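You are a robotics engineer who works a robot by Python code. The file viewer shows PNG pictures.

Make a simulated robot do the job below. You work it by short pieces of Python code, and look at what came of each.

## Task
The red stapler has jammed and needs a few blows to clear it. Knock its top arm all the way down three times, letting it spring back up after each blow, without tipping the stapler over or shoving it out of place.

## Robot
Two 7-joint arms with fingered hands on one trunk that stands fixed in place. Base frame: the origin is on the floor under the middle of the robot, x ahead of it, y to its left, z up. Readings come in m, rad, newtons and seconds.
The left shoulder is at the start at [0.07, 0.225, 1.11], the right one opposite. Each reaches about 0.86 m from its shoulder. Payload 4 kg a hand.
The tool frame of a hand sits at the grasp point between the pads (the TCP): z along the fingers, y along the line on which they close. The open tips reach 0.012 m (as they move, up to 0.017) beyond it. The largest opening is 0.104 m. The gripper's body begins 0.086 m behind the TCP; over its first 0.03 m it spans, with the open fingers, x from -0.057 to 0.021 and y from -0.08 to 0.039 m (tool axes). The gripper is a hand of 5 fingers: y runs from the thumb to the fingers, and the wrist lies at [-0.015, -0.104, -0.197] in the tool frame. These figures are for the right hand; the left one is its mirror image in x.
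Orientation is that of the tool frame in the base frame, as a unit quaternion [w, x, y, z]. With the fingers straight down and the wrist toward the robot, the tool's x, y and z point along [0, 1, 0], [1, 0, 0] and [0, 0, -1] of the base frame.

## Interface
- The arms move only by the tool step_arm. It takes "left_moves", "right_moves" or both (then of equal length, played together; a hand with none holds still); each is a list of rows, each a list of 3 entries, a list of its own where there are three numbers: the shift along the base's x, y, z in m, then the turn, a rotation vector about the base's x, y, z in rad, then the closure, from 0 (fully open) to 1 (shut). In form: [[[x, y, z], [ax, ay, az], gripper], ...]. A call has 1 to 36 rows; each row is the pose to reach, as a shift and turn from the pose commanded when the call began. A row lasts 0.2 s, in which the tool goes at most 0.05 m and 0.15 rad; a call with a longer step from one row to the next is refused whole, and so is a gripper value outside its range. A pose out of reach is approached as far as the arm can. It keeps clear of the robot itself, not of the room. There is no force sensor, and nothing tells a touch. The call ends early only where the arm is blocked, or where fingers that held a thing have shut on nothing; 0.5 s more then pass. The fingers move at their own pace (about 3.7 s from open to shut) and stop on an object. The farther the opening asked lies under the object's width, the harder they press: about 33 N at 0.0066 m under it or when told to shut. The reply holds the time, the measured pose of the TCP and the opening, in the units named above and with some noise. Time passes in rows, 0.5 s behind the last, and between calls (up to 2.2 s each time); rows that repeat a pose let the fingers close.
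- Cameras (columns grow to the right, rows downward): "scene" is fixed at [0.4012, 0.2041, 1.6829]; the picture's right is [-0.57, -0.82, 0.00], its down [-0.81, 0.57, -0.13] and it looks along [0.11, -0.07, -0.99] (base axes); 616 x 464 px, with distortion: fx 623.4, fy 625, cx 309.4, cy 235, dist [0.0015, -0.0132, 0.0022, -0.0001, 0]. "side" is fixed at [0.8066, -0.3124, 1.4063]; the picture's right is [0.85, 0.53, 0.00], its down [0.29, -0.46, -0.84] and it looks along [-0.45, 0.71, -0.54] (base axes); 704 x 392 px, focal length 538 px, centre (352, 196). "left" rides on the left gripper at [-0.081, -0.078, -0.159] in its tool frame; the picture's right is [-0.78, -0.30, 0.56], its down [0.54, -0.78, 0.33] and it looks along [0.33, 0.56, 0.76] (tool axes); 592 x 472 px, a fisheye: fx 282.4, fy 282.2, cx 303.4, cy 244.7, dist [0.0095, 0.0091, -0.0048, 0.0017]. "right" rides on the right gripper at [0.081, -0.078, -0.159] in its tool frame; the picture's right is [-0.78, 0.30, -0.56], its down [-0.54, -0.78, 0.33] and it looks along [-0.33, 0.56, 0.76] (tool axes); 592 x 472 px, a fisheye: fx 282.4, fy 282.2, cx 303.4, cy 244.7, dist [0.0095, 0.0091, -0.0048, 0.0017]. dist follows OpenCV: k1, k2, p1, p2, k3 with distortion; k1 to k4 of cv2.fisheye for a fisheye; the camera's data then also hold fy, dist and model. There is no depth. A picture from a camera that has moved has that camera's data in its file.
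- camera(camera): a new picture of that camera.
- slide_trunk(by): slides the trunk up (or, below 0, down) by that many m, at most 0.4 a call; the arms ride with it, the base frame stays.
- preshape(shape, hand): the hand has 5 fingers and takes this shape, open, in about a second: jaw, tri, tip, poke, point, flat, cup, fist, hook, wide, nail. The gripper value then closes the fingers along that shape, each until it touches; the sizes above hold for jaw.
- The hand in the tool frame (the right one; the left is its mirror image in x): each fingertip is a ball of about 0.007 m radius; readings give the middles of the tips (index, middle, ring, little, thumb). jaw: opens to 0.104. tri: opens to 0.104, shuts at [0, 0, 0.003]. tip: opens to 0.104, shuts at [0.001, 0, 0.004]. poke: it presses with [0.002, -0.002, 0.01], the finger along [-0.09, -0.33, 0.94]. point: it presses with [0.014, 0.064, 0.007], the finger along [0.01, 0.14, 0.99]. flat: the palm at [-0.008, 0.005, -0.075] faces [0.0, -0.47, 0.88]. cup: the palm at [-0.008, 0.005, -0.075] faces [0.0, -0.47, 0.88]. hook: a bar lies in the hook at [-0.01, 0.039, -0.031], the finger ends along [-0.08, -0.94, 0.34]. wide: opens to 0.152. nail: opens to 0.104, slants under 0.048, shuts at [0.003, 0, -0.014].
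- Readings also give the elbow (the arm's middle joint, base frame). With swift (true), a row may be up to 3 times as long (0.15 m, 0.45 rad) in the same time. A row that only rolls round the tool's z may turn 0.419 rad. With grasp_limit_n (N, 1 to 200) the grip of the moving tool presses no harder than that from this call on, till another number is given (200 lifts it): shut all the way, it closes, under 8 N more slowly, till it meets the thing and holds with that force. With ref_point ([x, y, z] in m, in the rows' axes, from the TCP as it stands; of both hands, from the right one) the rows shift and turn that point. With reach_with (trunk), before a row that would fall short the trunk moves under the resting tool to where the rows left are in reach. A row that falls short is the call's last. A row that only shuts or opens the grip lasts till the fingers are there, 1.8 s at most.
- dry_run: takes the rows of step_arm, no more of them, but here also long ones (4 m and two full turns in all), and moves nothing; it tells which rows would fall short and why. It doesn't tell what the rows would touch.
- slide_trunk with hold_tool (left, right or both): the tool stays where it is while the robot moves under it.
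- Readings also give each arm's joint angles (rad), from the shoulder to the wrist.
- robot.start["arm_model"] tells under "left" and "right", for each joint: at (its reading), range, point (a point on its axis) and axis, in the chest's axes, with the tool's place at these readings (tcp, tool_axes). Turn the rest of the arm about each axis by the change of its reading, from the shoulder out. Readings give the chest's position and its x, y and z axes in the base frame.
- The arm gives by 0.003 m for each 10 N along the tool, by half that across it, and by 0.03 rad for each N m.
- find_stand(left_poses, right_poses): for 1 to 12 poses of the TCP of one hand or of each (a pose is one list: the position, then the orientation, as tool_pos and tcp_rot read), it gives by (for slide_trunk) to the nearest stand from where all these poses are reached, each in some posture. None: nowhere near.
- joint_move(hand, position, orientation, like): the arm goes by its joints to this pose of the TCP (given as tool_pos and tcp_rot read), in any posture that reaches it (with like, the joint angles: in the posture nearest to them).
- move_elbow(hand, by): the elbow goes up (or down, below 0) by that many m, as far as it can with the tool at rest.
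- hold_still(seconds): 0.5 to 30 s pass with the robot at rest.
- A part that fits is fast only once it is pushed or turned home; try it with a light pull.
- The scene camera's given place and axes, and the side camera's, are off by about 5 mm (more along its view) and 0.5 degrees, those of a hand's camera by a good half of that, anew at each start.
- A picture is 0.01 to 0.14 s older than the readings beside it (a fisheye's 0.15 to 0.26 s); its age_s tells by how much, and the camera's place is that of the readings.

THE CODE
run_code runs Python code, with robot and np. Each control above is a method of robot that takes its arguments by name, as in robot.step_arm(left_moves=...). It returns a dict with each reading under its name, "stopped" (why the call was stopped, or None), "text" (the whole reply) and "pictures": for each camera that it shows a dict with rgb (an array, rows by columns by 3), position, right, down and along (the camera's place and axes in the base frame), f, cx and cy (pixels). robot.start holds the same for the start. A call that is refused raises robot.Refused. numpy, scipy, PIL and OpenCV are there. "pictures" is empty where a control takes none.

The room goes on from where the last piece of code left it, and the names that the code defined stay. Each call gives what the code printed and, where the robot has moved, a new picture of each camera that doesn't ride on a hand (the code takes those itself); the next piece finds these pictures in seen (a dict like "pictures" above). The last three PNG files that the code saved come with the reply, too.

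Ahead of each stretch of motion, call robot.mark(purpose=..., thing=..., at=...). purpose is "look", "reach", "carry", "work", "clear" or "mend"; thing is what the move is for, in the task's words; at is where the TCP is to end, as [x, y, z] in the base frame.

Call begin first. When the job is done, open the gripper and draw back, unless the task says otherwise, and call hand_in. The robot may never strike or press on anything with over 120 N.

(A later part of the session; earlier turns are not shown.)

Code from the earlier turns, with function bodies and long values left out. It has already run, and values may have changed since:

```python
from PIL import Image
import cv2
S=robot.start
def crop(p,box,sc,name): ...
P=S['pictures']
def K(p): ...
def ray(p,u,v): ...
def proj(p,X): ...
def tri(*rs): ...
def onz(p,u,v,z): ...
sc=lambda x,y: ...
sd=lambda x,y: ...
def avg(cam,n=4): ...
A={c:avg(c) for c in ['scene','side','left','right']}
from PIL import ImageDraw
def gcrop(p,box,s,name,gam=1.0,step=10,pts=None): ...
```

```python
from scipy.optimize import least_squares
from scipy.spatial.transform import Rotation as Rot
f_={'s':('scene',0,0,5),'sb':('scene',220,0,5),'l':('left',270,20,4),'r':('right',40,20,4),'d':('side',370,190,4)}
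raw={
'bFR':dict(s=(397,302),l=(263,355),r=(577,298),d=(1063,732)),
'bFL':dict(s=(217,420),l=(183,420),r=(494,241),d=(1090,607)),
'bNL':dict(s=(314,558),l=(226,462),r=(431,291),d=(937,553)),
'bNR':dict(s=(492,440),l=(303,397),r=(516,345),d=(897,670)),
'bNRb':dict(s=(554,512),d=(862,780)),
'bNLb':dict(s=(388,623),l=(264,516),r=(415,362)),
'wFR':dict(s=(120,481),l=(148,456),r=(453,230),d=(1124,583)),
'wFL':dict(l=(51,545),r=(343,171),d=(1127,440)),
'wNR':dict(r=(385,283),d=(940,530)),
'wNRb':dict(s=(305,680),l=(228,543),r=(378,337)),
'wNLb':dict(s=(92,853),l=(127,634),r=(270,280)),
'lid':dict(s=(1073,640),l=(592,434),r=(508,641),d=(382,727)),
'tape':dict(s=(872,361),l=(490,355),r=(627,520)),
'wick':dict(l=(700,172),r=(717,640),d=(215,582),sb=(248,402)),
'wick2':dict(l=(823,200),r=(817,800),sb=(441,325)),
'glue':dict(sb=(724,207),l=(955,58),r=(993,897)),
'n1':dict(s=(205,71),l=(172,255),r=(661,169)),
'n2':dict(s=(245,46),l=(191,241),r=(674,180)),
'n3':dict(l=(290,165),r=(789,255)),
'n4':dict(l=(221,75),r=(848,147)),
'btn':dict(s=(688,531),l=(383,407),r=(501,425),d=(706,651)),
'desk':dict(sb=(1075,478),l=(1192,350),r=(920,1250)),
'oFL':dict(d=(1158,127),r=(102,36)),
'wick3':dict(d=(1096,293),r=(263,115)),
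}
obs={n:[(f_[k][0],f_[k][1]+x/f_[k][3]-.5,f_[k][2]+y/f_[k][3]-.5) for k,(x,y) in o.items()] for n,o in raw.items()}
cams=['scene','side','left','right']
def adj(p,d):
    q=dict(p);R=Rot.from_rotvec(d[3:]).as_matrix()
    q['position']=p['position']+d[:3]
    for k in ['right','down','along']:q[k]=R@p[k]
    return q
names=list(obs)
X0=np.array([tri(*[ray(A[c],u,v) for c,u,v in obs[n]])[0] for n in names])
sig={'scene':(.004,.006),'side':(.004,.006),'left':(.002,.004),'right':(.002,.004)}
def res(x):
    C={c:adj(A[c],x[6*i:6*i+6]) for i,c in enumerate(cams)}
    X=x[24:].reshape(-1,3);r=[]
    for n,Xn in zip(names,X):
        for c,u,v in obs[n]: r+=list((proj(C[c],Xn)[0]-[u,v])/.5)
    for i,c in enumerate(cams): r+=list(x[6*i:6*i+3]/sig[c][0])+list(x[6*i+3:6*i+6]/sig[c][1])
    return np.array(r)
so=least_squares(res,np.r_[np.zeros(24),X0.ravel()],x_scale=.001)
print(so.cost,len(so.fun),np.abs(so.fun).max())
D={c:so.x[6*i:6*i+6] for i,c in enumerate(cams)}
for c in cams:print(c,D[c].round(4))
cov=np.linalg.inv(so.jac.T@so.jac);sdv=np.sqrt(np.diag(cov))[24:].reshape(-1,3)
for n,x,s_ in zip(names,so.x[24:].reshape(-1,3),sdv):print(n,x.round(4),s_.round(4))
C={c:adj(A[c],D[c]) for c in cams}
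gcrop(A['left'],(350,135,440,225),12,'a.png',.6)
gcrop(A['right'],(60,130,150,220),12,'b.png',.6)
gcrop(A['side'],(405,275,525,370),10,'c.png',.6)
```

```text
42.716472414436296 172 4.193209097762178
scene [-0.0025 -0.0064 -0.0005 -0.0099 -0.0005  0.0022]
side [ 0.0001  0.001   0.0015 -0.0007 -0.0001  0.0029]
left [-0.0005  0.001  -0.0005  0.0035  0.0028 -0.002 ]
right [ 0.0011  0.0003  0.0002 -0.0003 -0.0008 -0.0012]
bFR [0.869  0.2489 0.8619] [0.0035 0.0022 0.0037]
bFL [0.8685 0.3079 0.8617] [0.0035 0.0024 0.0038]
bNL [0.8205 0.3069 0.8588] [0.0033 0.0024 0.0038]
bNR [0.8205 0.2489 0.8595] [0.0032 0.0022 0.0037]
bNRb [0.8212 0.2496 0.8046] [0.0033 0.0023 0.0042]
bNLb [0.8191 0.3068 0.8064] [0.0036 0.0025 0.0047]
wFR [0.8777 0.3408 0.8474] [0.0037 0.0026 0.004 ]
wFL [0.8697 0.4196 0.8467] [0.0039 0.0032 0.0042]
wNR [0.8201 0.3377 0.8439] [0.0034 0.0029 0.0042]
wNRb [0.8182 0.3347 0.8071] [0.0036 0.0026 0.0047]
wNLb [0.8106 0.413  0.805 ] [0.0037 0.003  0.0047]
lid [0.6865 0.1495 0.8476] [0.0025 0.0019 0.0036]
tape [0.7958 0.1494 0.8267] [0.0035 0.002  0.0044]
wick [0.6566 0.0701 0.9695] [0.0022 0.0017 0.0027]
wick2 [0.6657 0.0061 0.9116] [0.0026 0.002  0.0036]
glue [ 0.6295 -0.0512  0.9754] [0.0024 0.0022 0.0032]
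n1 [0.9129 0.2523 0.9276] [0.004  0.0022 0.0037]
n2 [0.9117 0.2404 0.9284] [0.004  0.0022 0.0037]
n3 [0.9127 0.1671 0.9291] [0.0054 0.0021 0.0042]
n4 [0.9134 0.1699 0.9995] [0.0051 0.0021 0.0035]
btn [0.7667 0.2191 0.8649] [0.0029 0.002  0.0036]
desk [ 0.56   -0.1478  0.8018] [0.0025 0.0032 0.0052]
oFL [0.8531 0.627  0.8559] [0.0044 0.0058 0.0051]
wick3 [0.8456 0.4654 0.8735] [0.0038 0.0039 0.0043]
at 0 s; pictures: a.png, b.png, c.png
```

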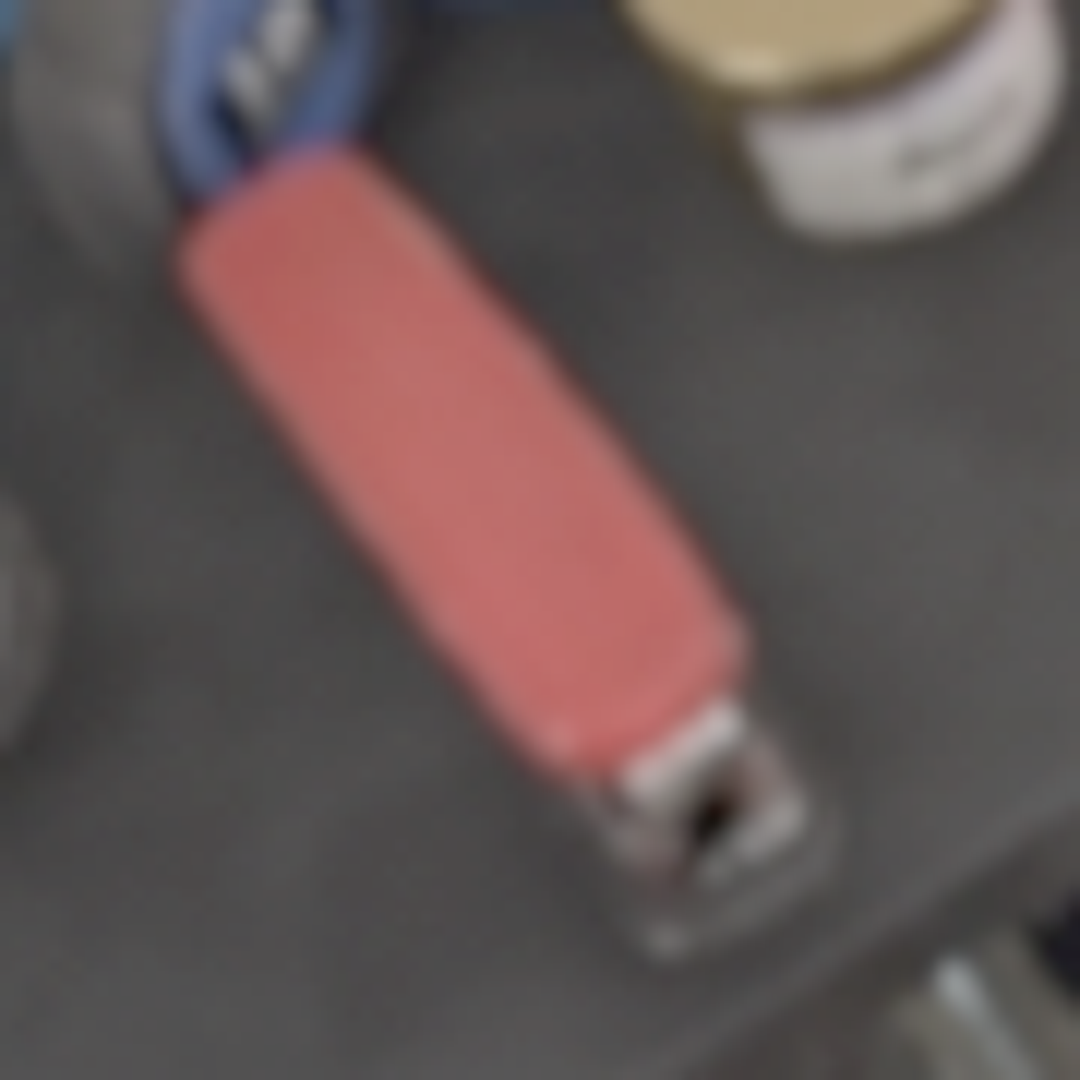

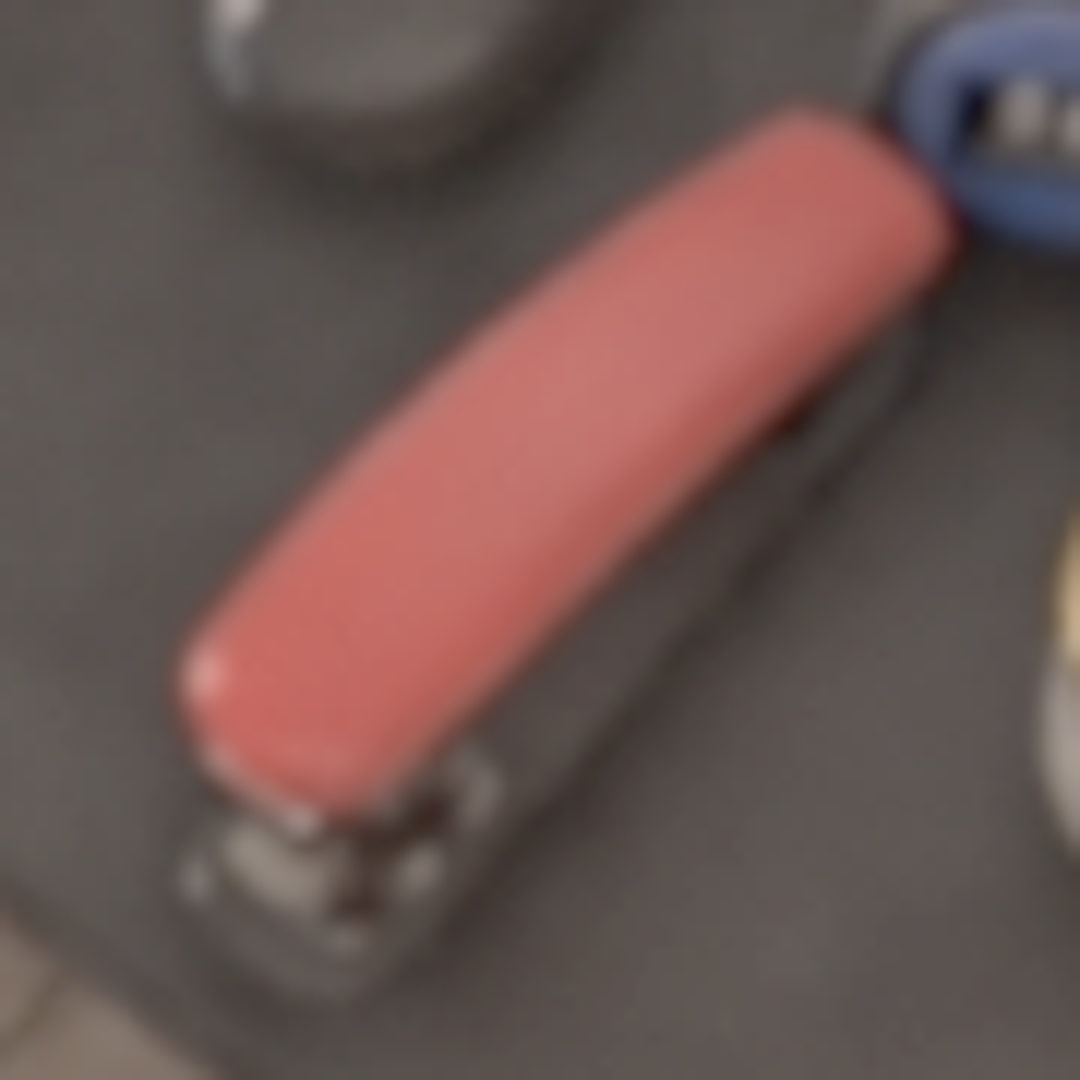

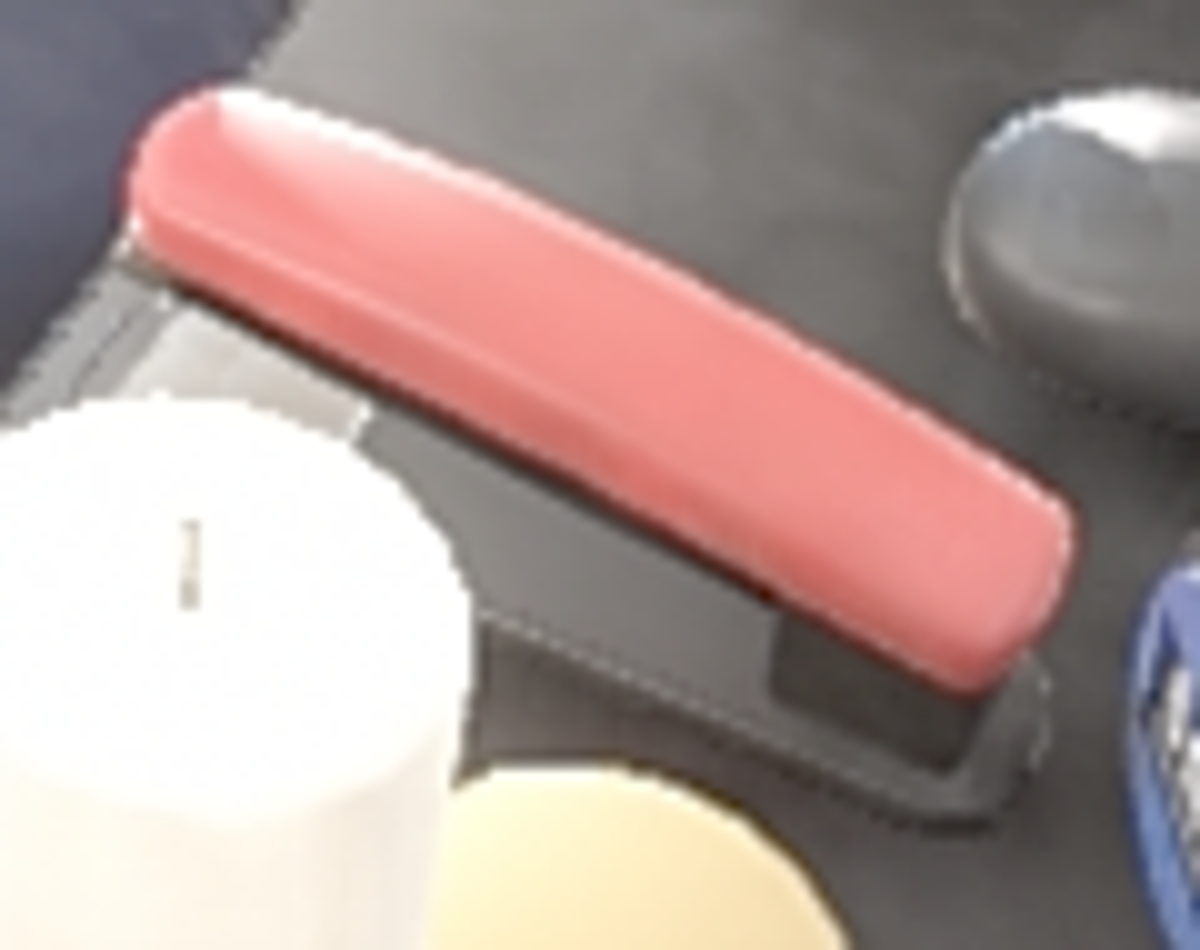

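```python
def ony(p,u,v,y):
    o,d=ray(p,u,v);return (o+d*(y-o[1])/d[1]).round(4)
L=lambda x,y:ray(C['left'],350+x/12-.5,135+y/12-.5)
R_=lambda x,y:ray(C['right'],60+x/12-.5,130+y/12-.5)
sdp=lambda x,y:(405+x/10-.5,275+y/10-.5)
Dd=lambda x,y:ray(C['side'],*sdp(x,y))
Sc=lambda x,y:ray(C['scene'],*sc(x,y))
print('nose top',tri(Sc(620,815),Dd(175,150),L(655,695),R_(265,735)))
print('rear top',tri(Sc(210,195),Dd(1030,580),L(262,190),R_(880,160)))
print('anvil NL',tri(Sc(610,895),L(700,885),R_(228,885)))
print('anvil NR',tri(Sc(728,820),L(805,820),R_(345,950)))
print('base front',tri(Sc(695,880),L(760,905),R_(245,945)))
print('anvil FR',tri(Dd(345,452),R_(497,790)))
print('mag front',tri(L(680,745),R_(265,800)))
# visual hull of the red cap
def redmask(p,up=6):
    a=cv2.resize(p['rgb'],None,fx=up,fy=up,interpolation=cv2.INTER_CUBIC).astype(float)
    return a
xs=np.arange(.555,.73,.001);ys=np.arange(.22,.285,.001);zs=np.arange(.81,.89,.001)
G=np.stack(np.meshgrid(xs,ys,zs,indexing='ij'),-1).reshape(-1,3)
ok=np.ones(len(G),bool)
for c,th in [('scene',165),('side',170),('left',95),('right',95)]:
    a=redmask(C[c]);uv=((proj(C[c],G)+.5)*6).astype(int)
    px=a[uv[:,1],uv[:,0]]
    ok&=(px[:,0]>th)&((px[:,0]-px[:,1]>25)|(c=='side'))
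H=ok.reshape(len(xs),len(ys),len(zs))
for i in range(0,len(xs),5):
    j,k=np.nonzero(H[i])
    if len(j):print(round(xs[i],3),ys[j.min()].round(3),ys[j.max()].round(3),zs[k.min()].round(3),zs[k.max()].round(3),[ (zs[np.nonzero(H[i,jj])[0].max()].round(3) if H[i,jj].any() else None) for jj in (20,25,30,35,40,44)])
```

```text
nose top (array([0.5776, 0.2477, 0.8574]), [0.0002, 0.0005, 0.0005, 0.0007])
rear top (array([0.7108, 0.247 , 0.8436]), [0.0003, 0.0009, 0.0002, 0.0005])
anvil NL (array([0.5743, 0.2575, 0.8141]), [0.0029, 0.002, 0.0023])
anvil NR (array([0.5753, 0.2365, 0.8121]), [0.0012, 0.0006, 0.0007])
base front (array([0.5685, 0.2486, 0.8115]), [0.0032, 0.0013, 0.0019])
anvil FR (array([0.6093, 0.2373, 0.8167]), [0.0047, 0.0047])
mag front (array([0.5749, 0.2475, 0.8466]), [0.0011, 0.0011])
0.575 0.238 0.258 0.847 0.862 [np.float64(0.858), np.float64(0.862), np.float64(0.861), np.float64(0.859), None, None]
0.58 0.233 0.262 0.839 0.874 [np.float64(0.872), np.float64(0.87), np.float64(0.867), np.float64(0.864), np.float64(0.86), None]
0.585 0.233 0.264 0.831 0.881 [np.float64(0.878), np.float64(0.874), np.float64(0.87), np.float64(0.866), np.float64(0.863), np.float64(0.852)]
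0.59 0.232 0.265 0.823 0.884 [np.float64(0.88), np.float64(0.877), np.float64(0.872), np.float64(0.867), np.float64(0.863), np.float64(0.858)]
0.595 0.231 0.265 0.815 0.886 [np.float64(0.881), np.float64(0.877), np.float64(0.872), np.float64(0.867), np.float64(0.863), np.float64(0.859)]
0.6 0.231 0.266 0.81 0.886 [np.float64(0.881), np.float64(0.878), np.float64(0.872), np.float64(0.868), np.float64(0.863), np.float64(0.859)]
0.605 0.231 0.266 0.81 0.886 [np.float64(0.882), np.float64(0.878), np.float64(0.873), np.float64(0.868), np.float64(0.864), np.float64(0.86)]
0.61 0.231 0.266 0.81 0.887 [np.float64(0.882), np.float64(0.878), np.float64(0.873), np.float64(0.868), np.float64(0.863), np.float64(0.86)]
0.615 0.231 0.266 0.813 0.887 [np.float64(0.882), np.float64(0.877), np.float64(0.873), np.float64(0.868), np.float64(0.863), np.float64(0.859)]
0.62 0.231 0.267 0.812 0.887 [np.float64(0.882), np.float64(0.877), np.float64(0.872), np.float64(0.868), np.float64(0.863), np.float64(0.859)]
0.625 0.231 0.267 0.812 0.886 [np.float64(0.882), np.float64(0.878), np.float64(0.873), np.float64(0.868), np.float64(0.863), np.float64(0.859)]
0.63 0.231 0.267 0.812 0.886 [np.float64(0.882), np.float64(0.877), np.float64(0.872), np.float64(0.867), np.float64(0.862), np.float64(0.858)]
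0.635 0.231 0.267 0.812 0.885 [np.float64(0.882), np.float64(0.877), np.float64(0.872), np.float64(0.866), np.float64(0.862), np.float64(0.857)]
0.64 0.231 0.266 0.81 0.886 [np.float64(0.881), np.float64(0.876), np.float64(0.871), np.float64(0.866), np.float64(0.861), np.float64(0.857)]
0.645 0.231 0.266 0.81 0.885 [np.float64(0.88), np.float64(0.875), np.float64(0.87), np.float64(0.865), np.float64(0.86), np.float64(0.856)]
0.65 0.231 0.267 0.81 0.884 [np.float64(0.88), np.float64(0.875), np.float64(0.87), np.float64(0.865), np.float64(0.859), np.float64(0.856)]
0.655 0.231 0.266 0.81 0.883 [np.float64(0.879), np.float64(0.874), np.float64(0.869), np.float64(0.864), np.float64(0.858), np.float64(0.855)]
0.66 0.231 0.266 0.81 0.882 [np.float64(0.878), np.float64(0.873), np.float64(0.868), np.float64(0.863), np.float64(0.857), np.float64(0.854)]
0.665 0.231 0.266 0.81 0.881 [np.float64(0.877), np.float64(0.872), np.float64(0.867), np.float64(0.862), np.float64(0.857), np.float64(0.853)]
0.67 0.231 0.266 0.81 0.879 [np.float64(0.876), np.float64(0.871), np.float64(0.866), np.float64(0.861), np.float64(0.856), np.float64(0.851)]
0.675 0.231 0.266 0.81 0.877 [np.float64(0.875), np.float64(0.869), np.float64(0.865), np.float64(0.86), np.float64(0.855), np.float64(0.85)]
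0.68 0.231 0.266 0.81 0.874 [np.float64(0.874), np.float64(0.869), np.float64(0.864), np.float64(0.859), np.float64(0.853), np.float64(0.849)]
0.685 0.231 0.266 0.81 0.871 [np.float64(0.87), np.float64(0.867), np.float64(0.862), np.float64(0.857), np.float64(0.852), np.float64(0.848)]
0.69 0.232 0.266 0.81 0.866 [np.float64(0.865), np.float64(0.866), np.float64(0.861), np.float64(0.856), np.float64(0.851), np.float64(0.846)]
0.695 0.232 0.266 0.81 0.861 [np.float64(0.86), np.float64(0.861), np.float64(0.86), np.float64(0.855), np.float64(0.849), np.float64(0.845)]
0.7 0.233 0.265 0.81 0.856 [np.float64(0.855), np.float64(0.856), np.float64(0.856), np.float64(0.853), np.float64(0.848), np.float64(0.844)]
0.705 0.233 0.265 0.812 0.851 [np.float64(0.85), np.float64(0.851), np.float64(0.851), np.float64(0.85), np.float64(0.847), np.float64(0.842)]
0.71 0.237 0.265 0.822 0.846 [np.float64(0.845), np.float64(0.845), np.float64(0.845), np.float64(0.845), np.float64(0.844), np.float64(0.837)]
at 0 s; pictures: none, as the robot has not moved
```

```python
for n,(x,y),yy in [('mag bottom front',(135,265),.237),('mag bottom mid',(400,408),.237),('mag bottom rear',(775,603),.237),('cap low front',(150,245),.234),('cap low rear',(965,695),.233),('hinge blk bot front',(772,690),.235),('hinge blk bot rear',(950,775),.235),('base top edge',(600,665),.229),('base bottom',(950,830),.229)]:
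    print(n,ony(C['side'],*sdp(x,y),yy))
print('seat back',onz(C['side'],330,207,.48),onz(C['side'],225,265,.48))
print(robot.dry_run(left_moves=[[[.2,-.115,-.15],[0,0,0],0],[[.2,-.115,-.28],[0,0,0],0]])['text'])
print(robot.dry_run(left_moves=[[[.2,-.115,-.15],[0,.45,0],0],[[.2,-.115,-.28],[0,.45,0],0]])['text'])
robot.mark(purpose='reach',thing='red stapler',at=[0.60,0.24,0.93])
r=robot.preshape(shape='fist',hand='left');print(r['text'])
B={c:avg(c,3) for c in cams}
gcrop(B['side'],(300,0,430,120),8,'a.png',.8)
gcrop(B['left'],(0,0,592,472),2,'b.png',.6)
gcrop(B['scene'],(50,340,230,464),6,'c.png',.8)
```

```text
mag bottom front [0.5773 0.237  0.8421]
mag bottom mid [0.6205 0.237  0.8359]
mag bottom rear [0.6787 0.237  0.829 ]
cap low front [0.5806 0.234  0.8503]
cap low rear [0.7074 0.233  0.8311]
hinge blk bot front [0.681  0.235  0.8144]
hinge blk bot rear [0.7074 0.235  0.8129]
base top edge [0.6577 0.229  0.8115]
base bottom [0.7101 0.229  0.8091]
seat back [0.0198 0.8121 0.48  ] [-0.0618  0.4377  0.48  ]
every row is in reach
left fingertips at the last pose, as now bent (base frame): [[0.655, 0.232, 0.811], [0.656, 0.249, 0.81], [0.657, 0.266, 0.814], [0.654, 0.281, 0.833], [0.538, 0.238, 0.812]]
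left hand would fall short: row 2 (row 2: joint 1, 2 at its end (1 is at the shoulder); short by 0.055 m and 0.0 rad; another posture of the arm reaches the last pose; with reach_with the robot looks for a place from which the rows are in reach)
left fingertips at the last pose, as now bent (base frame): [[0.648, 0.232, 0.786], [0.648, 0.249, 0.784], [0.651, 0.266, 0.787], [0.657, 0.281, 0.806], [0.543, 0.238, 0.837]]
time: 1.6
left_tool_pos: [0.3972, 0.3529, 1.0936]
left_tcp_rot: [0.001, 0.707, 0.708, 0.0]
left_opening: 0.0001
left_shape: fist
left_fingertips: [[-0.0056, -0.0063, -0.0537], [0.01, -0.0078, -0.0553], [0.0249, -0.0108, -0.0594], [0.0372, -0.0108, -0.0614], [-0.0205, 0.0207, -0.0202]]
left_joint angles: [0.283, 1.721, 0.323, 2.224, 1.656, -1.452, 0.7]
left_elbow: [0.0713, 0.5528, 1.1701]
right_tool_pos: [0.5062, -0.0236, 1.1133]
right_tcp_rot: [0.0, 0.708, 0.707, 0.0]
right_opening: 0.1037
right_shape: jaw
right_fingertips: [[0.0065, 0.0586, 0.0034], [-0.0112, 0.0588, 0.0037], [-0.0281, 0.0582, -0.0001], [-0.0432, 0.0568, -0.0199], [0.0001, -0.0586, 0.0023]]
right_joint angles: [2.009, 0.41, -1.447, 1.799, -1.747, 1.653, -1.772]
right_elbow: [0.3513, -0.341, 1.2437]
trunk travel left (down, up): [-0.605, 0.335]
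chest position: [0.0012, 0.0002, 1.1112]
chest axes: [[1.0, 0.0, -0.0001], [0.0, 1.0, -0.0002], [0.0001, 0.0002, 1.0]]
at 2 s; pictures: scene, side, a.png, b.png, c.png
```

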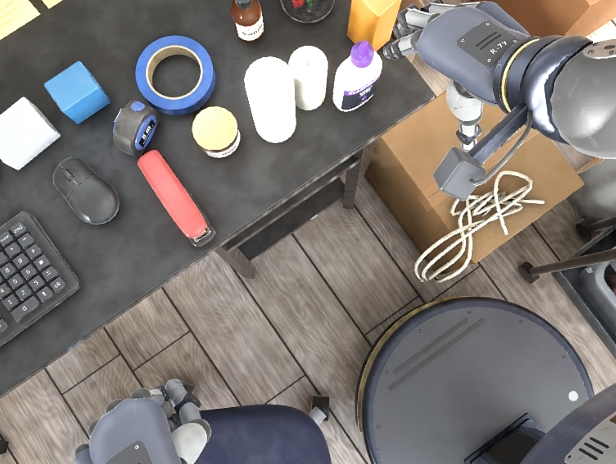

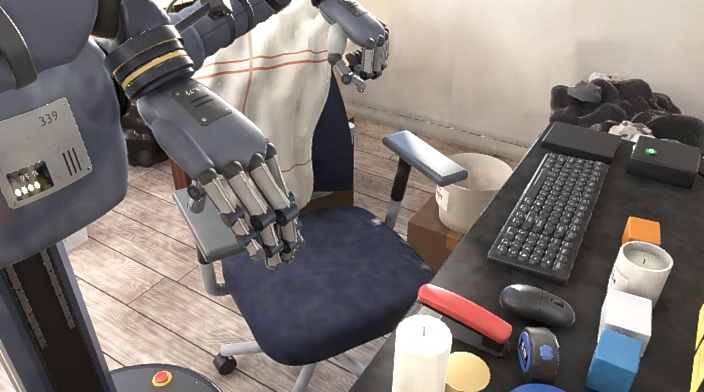

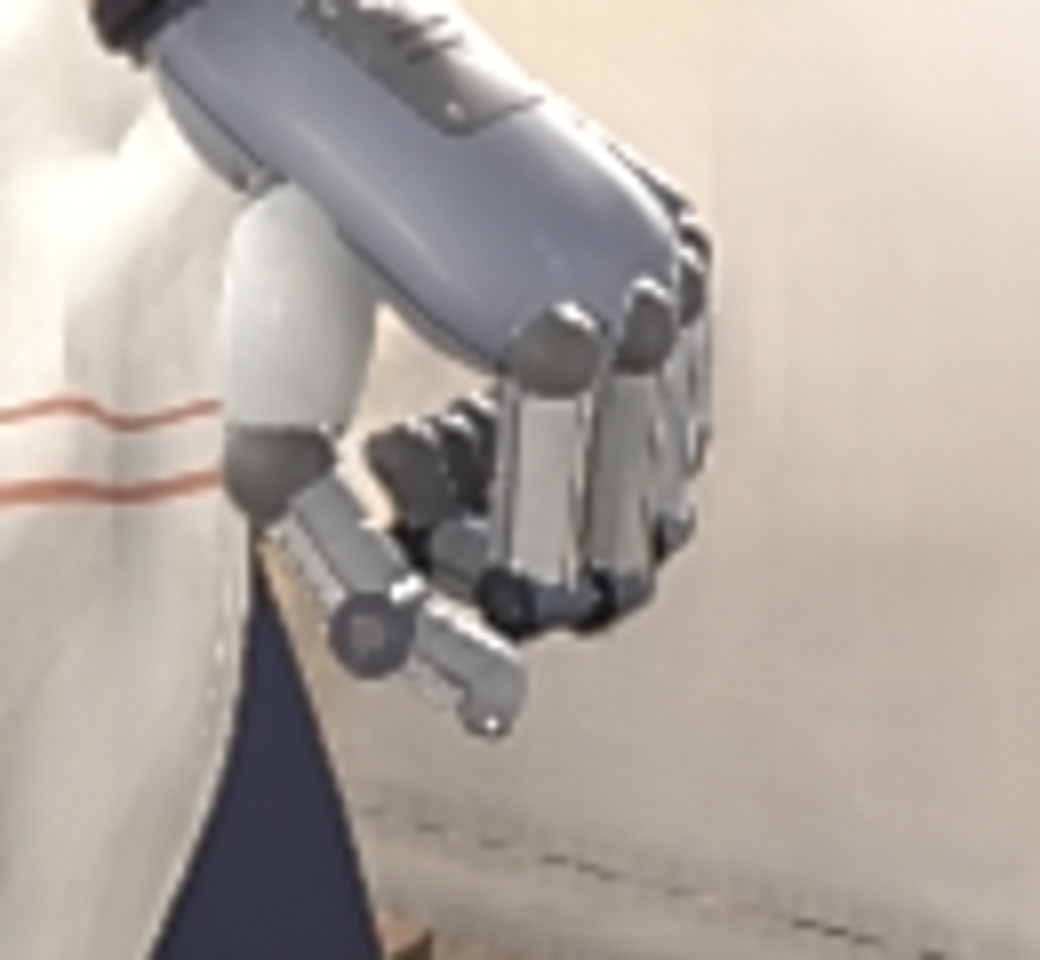

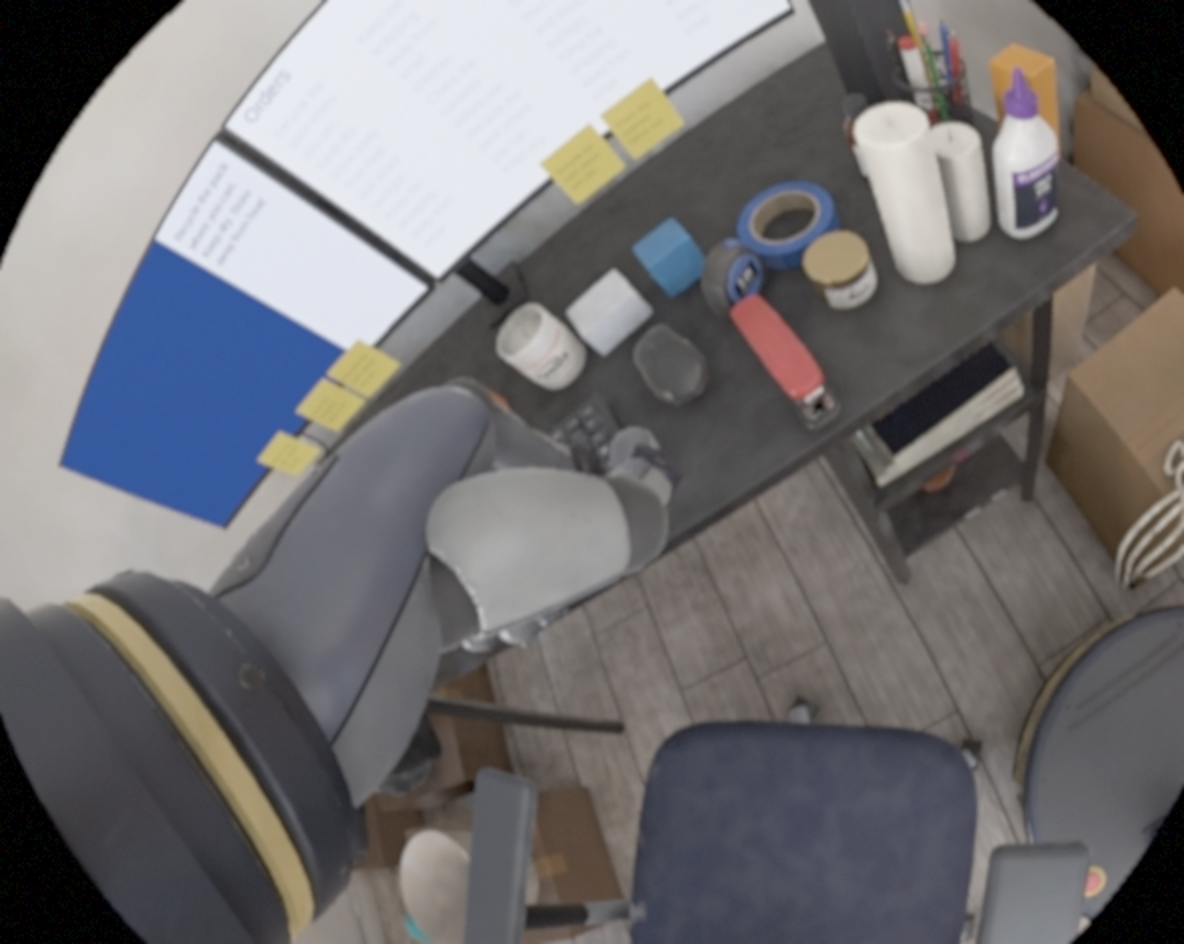

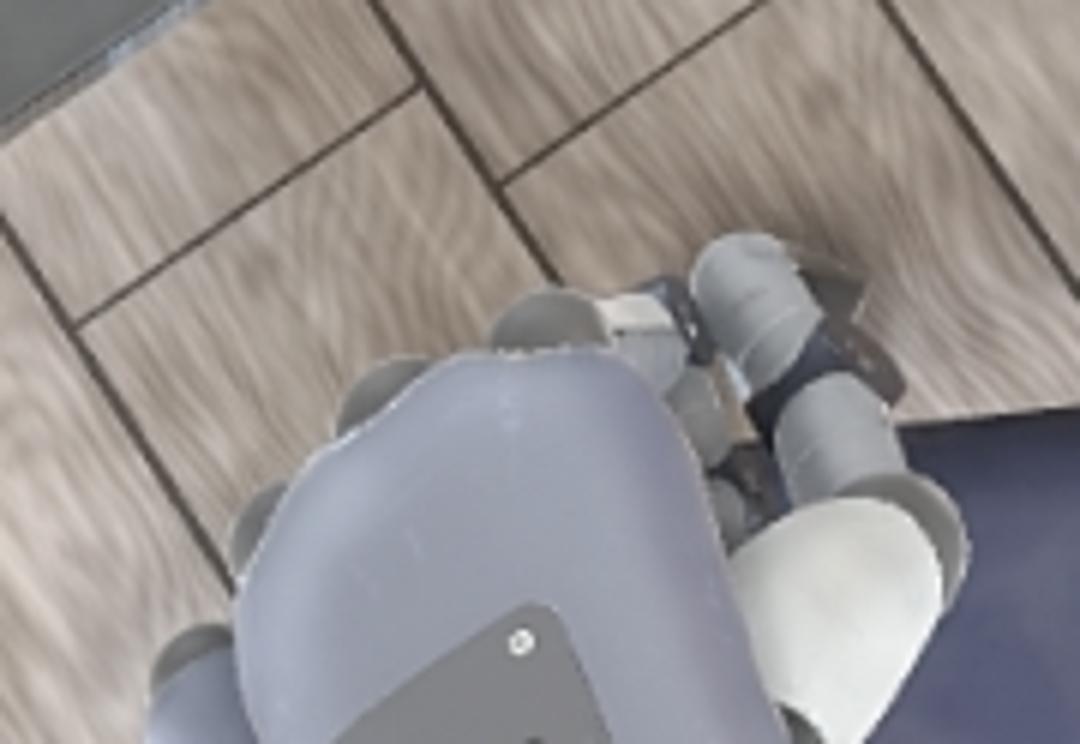

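```python
def pose(r,h='left'):
    q=r[h+'_tcp_rot'];return np.array(r[h+'_tool_pos']),Rot.from_quat([q[1],q[2],q[3],q[0]]).as_matrix()
p0,R0=pose(r)
CB={c:adj(B[c],D[c]) for c in cams}
tips=np.array(r['left_fingertips'])@R0.T+p0
print('side tips',(proj(CB['side'],tips)+.5-[300,0])*8)
print('scene tips',(proj(CB['scene'],tips)+.5-[50,340])*6)
print('left tips',(proj(CB['left'],tips)+.5)*2)
s8=lambda x,y:(300+x/8-.5,y/8-.5)
s6=lambda x,y:(50+x/6-.5,340+y/6-.5)
tl=lambda X:((X-p0)@R0).round(4)
for n,a,b in [('thumb',(490,700),(742,283)),('iMCP',(556,350),(550,350)),('mMCP',(632,328),(398,420)),('rMCP',(670,285),(292,540)),('lMCP',(675,250),(203,680)),('iPIP',(527,598),(660,325))]:
    X,e=tri(ray(CB['side'],*s8(*a)),ray(CB['scene'],*s6(*b)));print(n,tl(X),e)
for n,a,x in [('iPIP',(527,598),-.008),('mPIP',(603,590),.011),('rPIP',(652,527),.028)]:
    print(n,tl(ony(CB['side'],*s8(*a),p0[1]+x)))
gcrop(B['side'],(340,30,400,100),16,'a.png',.6,pts=proj(CB['side'],tips))
pr,Rr=pose(r,'right')
gcrop(B['side'],(160,110,320,280),6,'b.png',.7,pts=proj(CB['side'],np.array(r['right_fingertips'])@Rr.T+pr))
gcrop(B['right'],(0,0,592,472),2,'c.png',.6,pts=proj(CB['right'],np.array(r['right_fingertips'])@Rr.T+pr))
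```

```text
side tips [[413.72293156 462.01718335]
 [451.28684177 429.24054548]
 [479.26536812 383.96824737]
 [512.87748219 356.67886882]
 [495.29938227 688.57878364]]
scene tips [[672.73402144 566.0816674 ]
 [580.67500866 645.48818374]
 [492.81037665 736.28719922]
 [411.91018599 794.48750439]
 [708.61620738 309.75843327]]
left tips [[535.77812881 559.60345931]
 [491.82686929 590.6158005 ]
 [447.39819236 621.05466013]
 [415.50198965 637.48150313]
 [618.42976511 490.46453962]]
thumb [-0.0261  0.0219 -0.0199] [0.0009, 0.0009]
iMCP [-0.0146  0.0275 -0.082 ] [0.0013, 0.0013]
mMCP [ 0.0066  0.0312 -0.0812] [0.001, 0.001]
rMCP [ 0.0259  0.0271 -0.0832] [0.0019, 0.0019]
lMCP [ 0.0442  0.0184 -0.084 ] [0.0014, 0.0014]
iPIP [-0.0168  0.0235 -0.0365] [0.0013, 0.0013]
iPIP [-0.0081  0.0198 -0.0335]
mPIP [ 0.0109  0.0251 -0.0301]
rPIP [ 0.0279  0.0258 -0.0373]
at 2 s; pictures: a.png, b.png, c.png
```

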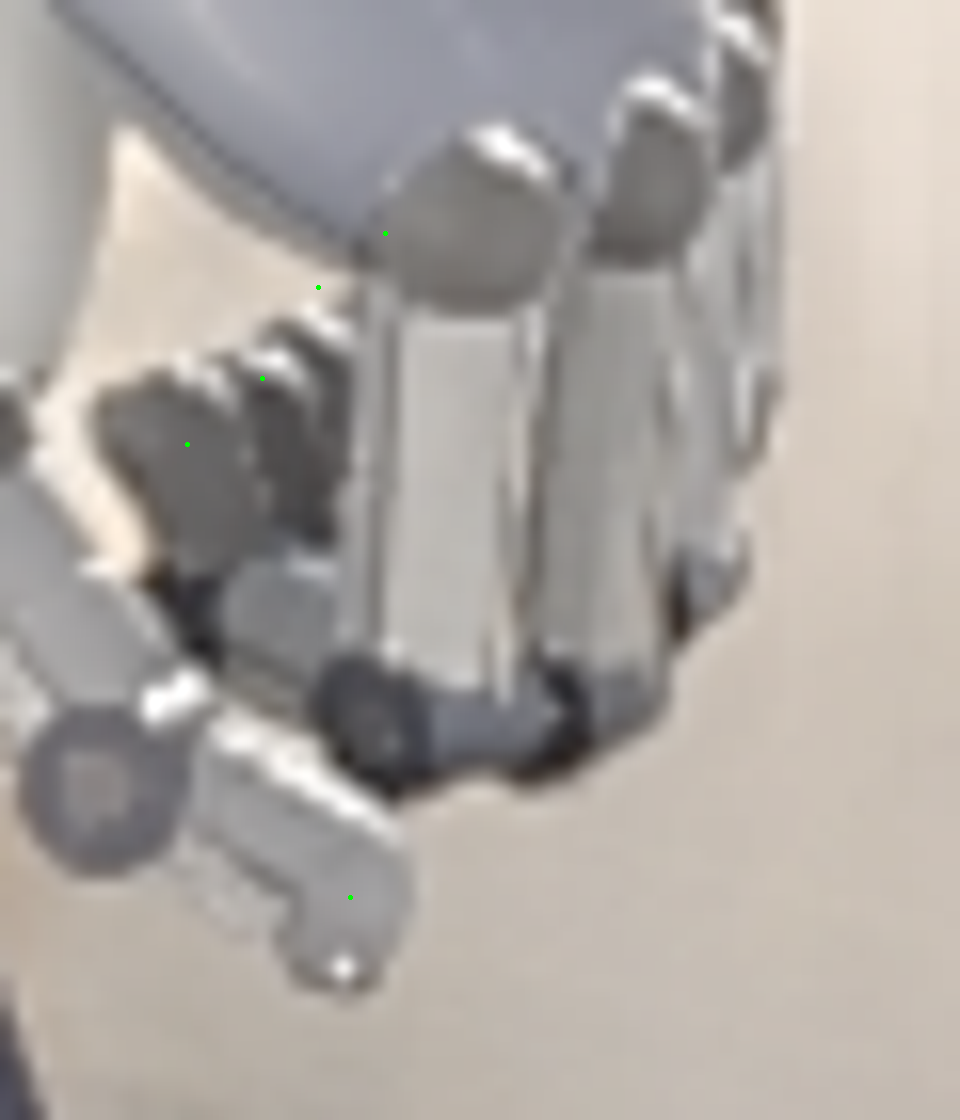

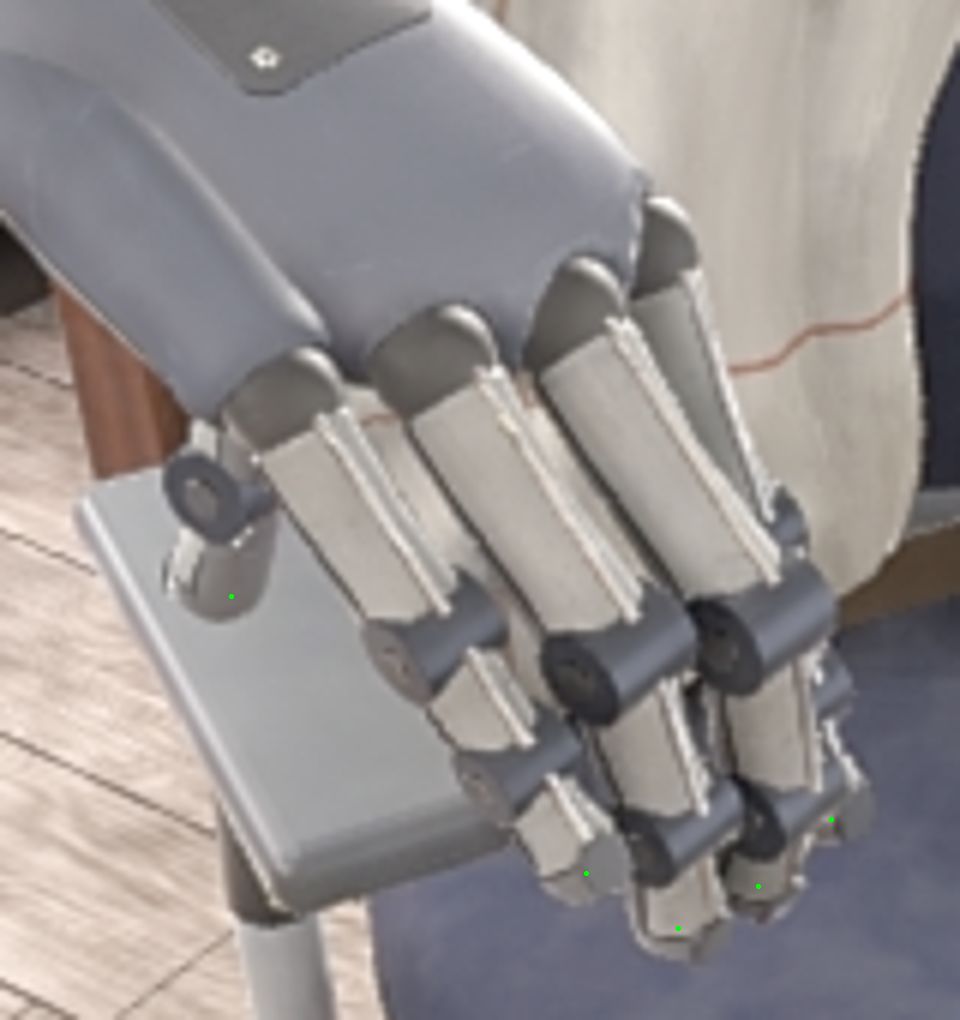

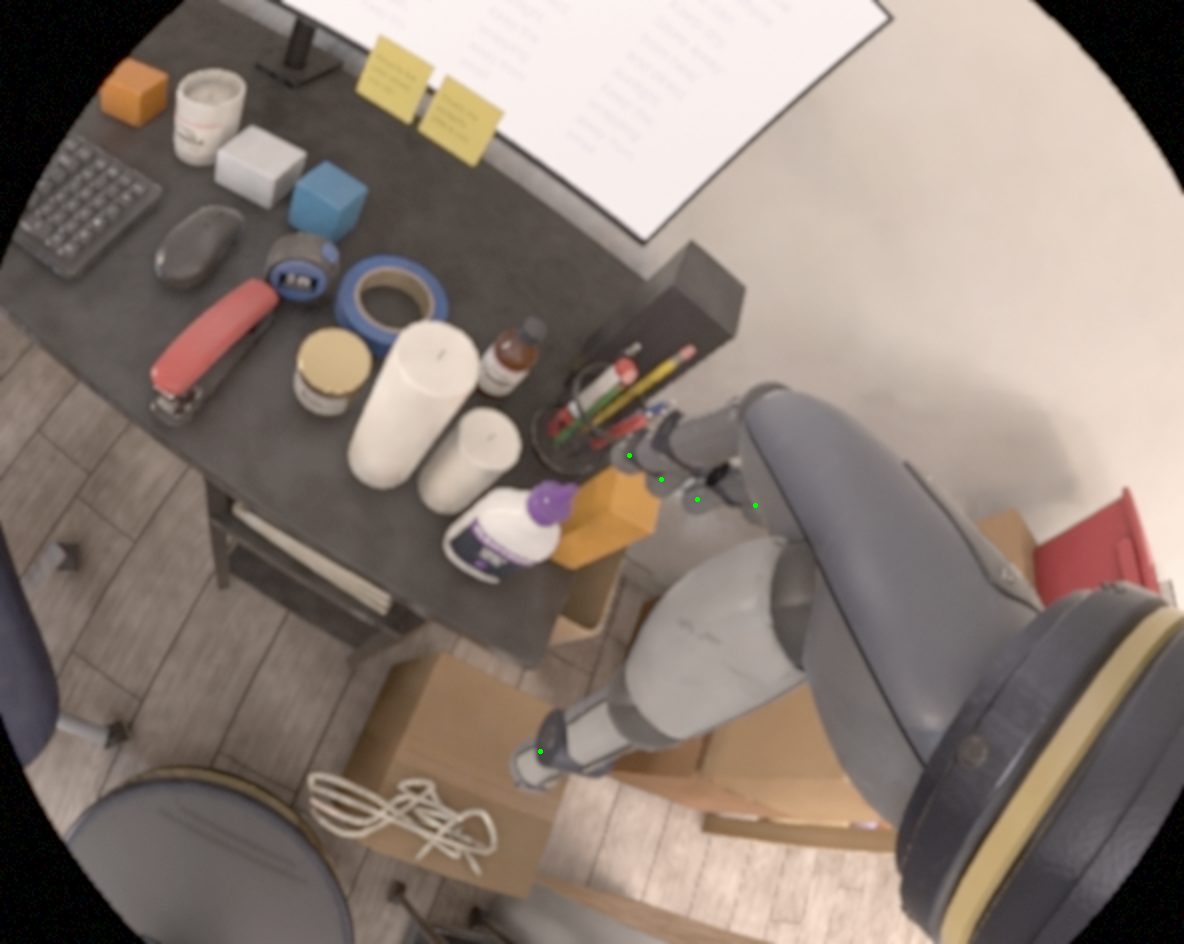

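```python
hover=np.array([0.585,0.237,0.930])
d=hover-p0
fr=np.cumsum([.05,.10,.14,.16,.16,.15,.13,.11])
rows=[[list(d*f),[0,0,0],0] for f in fr]
dr=robot.dry_run(left_moves=rows+[[list(d+[-.022,0,-.125]),[0,0,0],0],[list(d),[0,0,0],0]]);print(dr['text'])
if 'every row is in reach' in dr['text']:
    robot.mark(purpose='reach',thing='red stapler',at=hover.tolist())
    r1=robot.step_arm(left_moves=rows);print(r1['text'],r1['stopped'],{k:v['age_s'] for k,v in r1['pictures'].items()})
    rs=[robot.camera(camera='left') for _ in range(3)]
    for q in rs: print({k:q.get(k) for k in ['time','left_tool_pos','left_joint angles']},q['pictures']['left']['position'],q['pictures']['left']['age_s'])
    E={c:avg(c,4) for c in cams}
    gcrop(E['left'],(0,0,592,472),2,'a.png',.6)
    gcrop(E['side'],(370,130,560,370),4,'b.png',.8)
    gcrop(E['right'],(0,0,296,236),4,'c.png',.6)
```

```text
every row is in reach
left fingertips at the last pose, as now bent (base frame): [[0.579, 0.231, 0.984], [0.577, 0.247, 0.985], [0.575, 0.262, 0.989], [0.574, 0.274, 0.992], [0.606, 0.216, 0.95]]
time: 3.9
left_tool_pos: [0.5859, 0.2363, 0.9295]
left_tcp_rot: [0.0, 0.707, 0.707, 0.0]
left_opening: 0.0001
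left_shape: fist
left_fingertips: [[-0.0051, -0.0059, -0.0577], [0.0104, -0.0073, -0.0567], [0.0247, -0.0102, -0.0626], [0.0362, -0.0099, -0.0666], [-0.0206, 0.0181, -0.0188]]
left_joint angles: [-0.85, 2.424, 0.632, 1.868, 1.306, -0.71, 1.244]
left_elbow: [0.2726, 0.4361, 1.2666]
right_tool_pos: [0.5058, -0.0235, 1.1133]
right_tcp_rot: [0.0, 0.708, 0.707, 0.0]
right_opening: 0.1037
right_shape: jaw
right_fingertips: [[0.0065, 0.0586, 0.0034], [-0.0112, 0.0588, 0.0037], [-0.0281, 0.0582, -0.0001], [-0.0432, 0.0568, -0.0199], [0.0001, -0.0586, 0.0023]]
right_joint angles: [2.009, 0.41, -1.449, 1.801, -1.749, 1.651, -1.77]
right_elbow: [0.3513, -0.341, 1.2437]
left joints allow a turn about the tool's z of: [1.745, -0.873]
trunk travel left (down, up): [-0.605, 0.335]
chest position: [-0.0007, 0.0006, 1.1115]
chest axes: [[1.0, 0.0, 0.0004], [0.0, 1.0, -0.0002], [-0.0004, 0.0002, 1.0]] None {}
{'time': None, 'left_tool_pos': None, 'left_joint angles': None} [0.5078 0.1579 1.0885] 0.195
{'time': None, 'left_tool_pos': None, 'left_joint angles': None} [0.5078 0.1579 1.0885] 0.195
{'time': None, 'left_tool_pos': None, 'left_joint angles': None} [0.5078 0.1579 1.0885] 0.195
at 4 s; pictures: scene, side, a.png, b.png, c.png
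```

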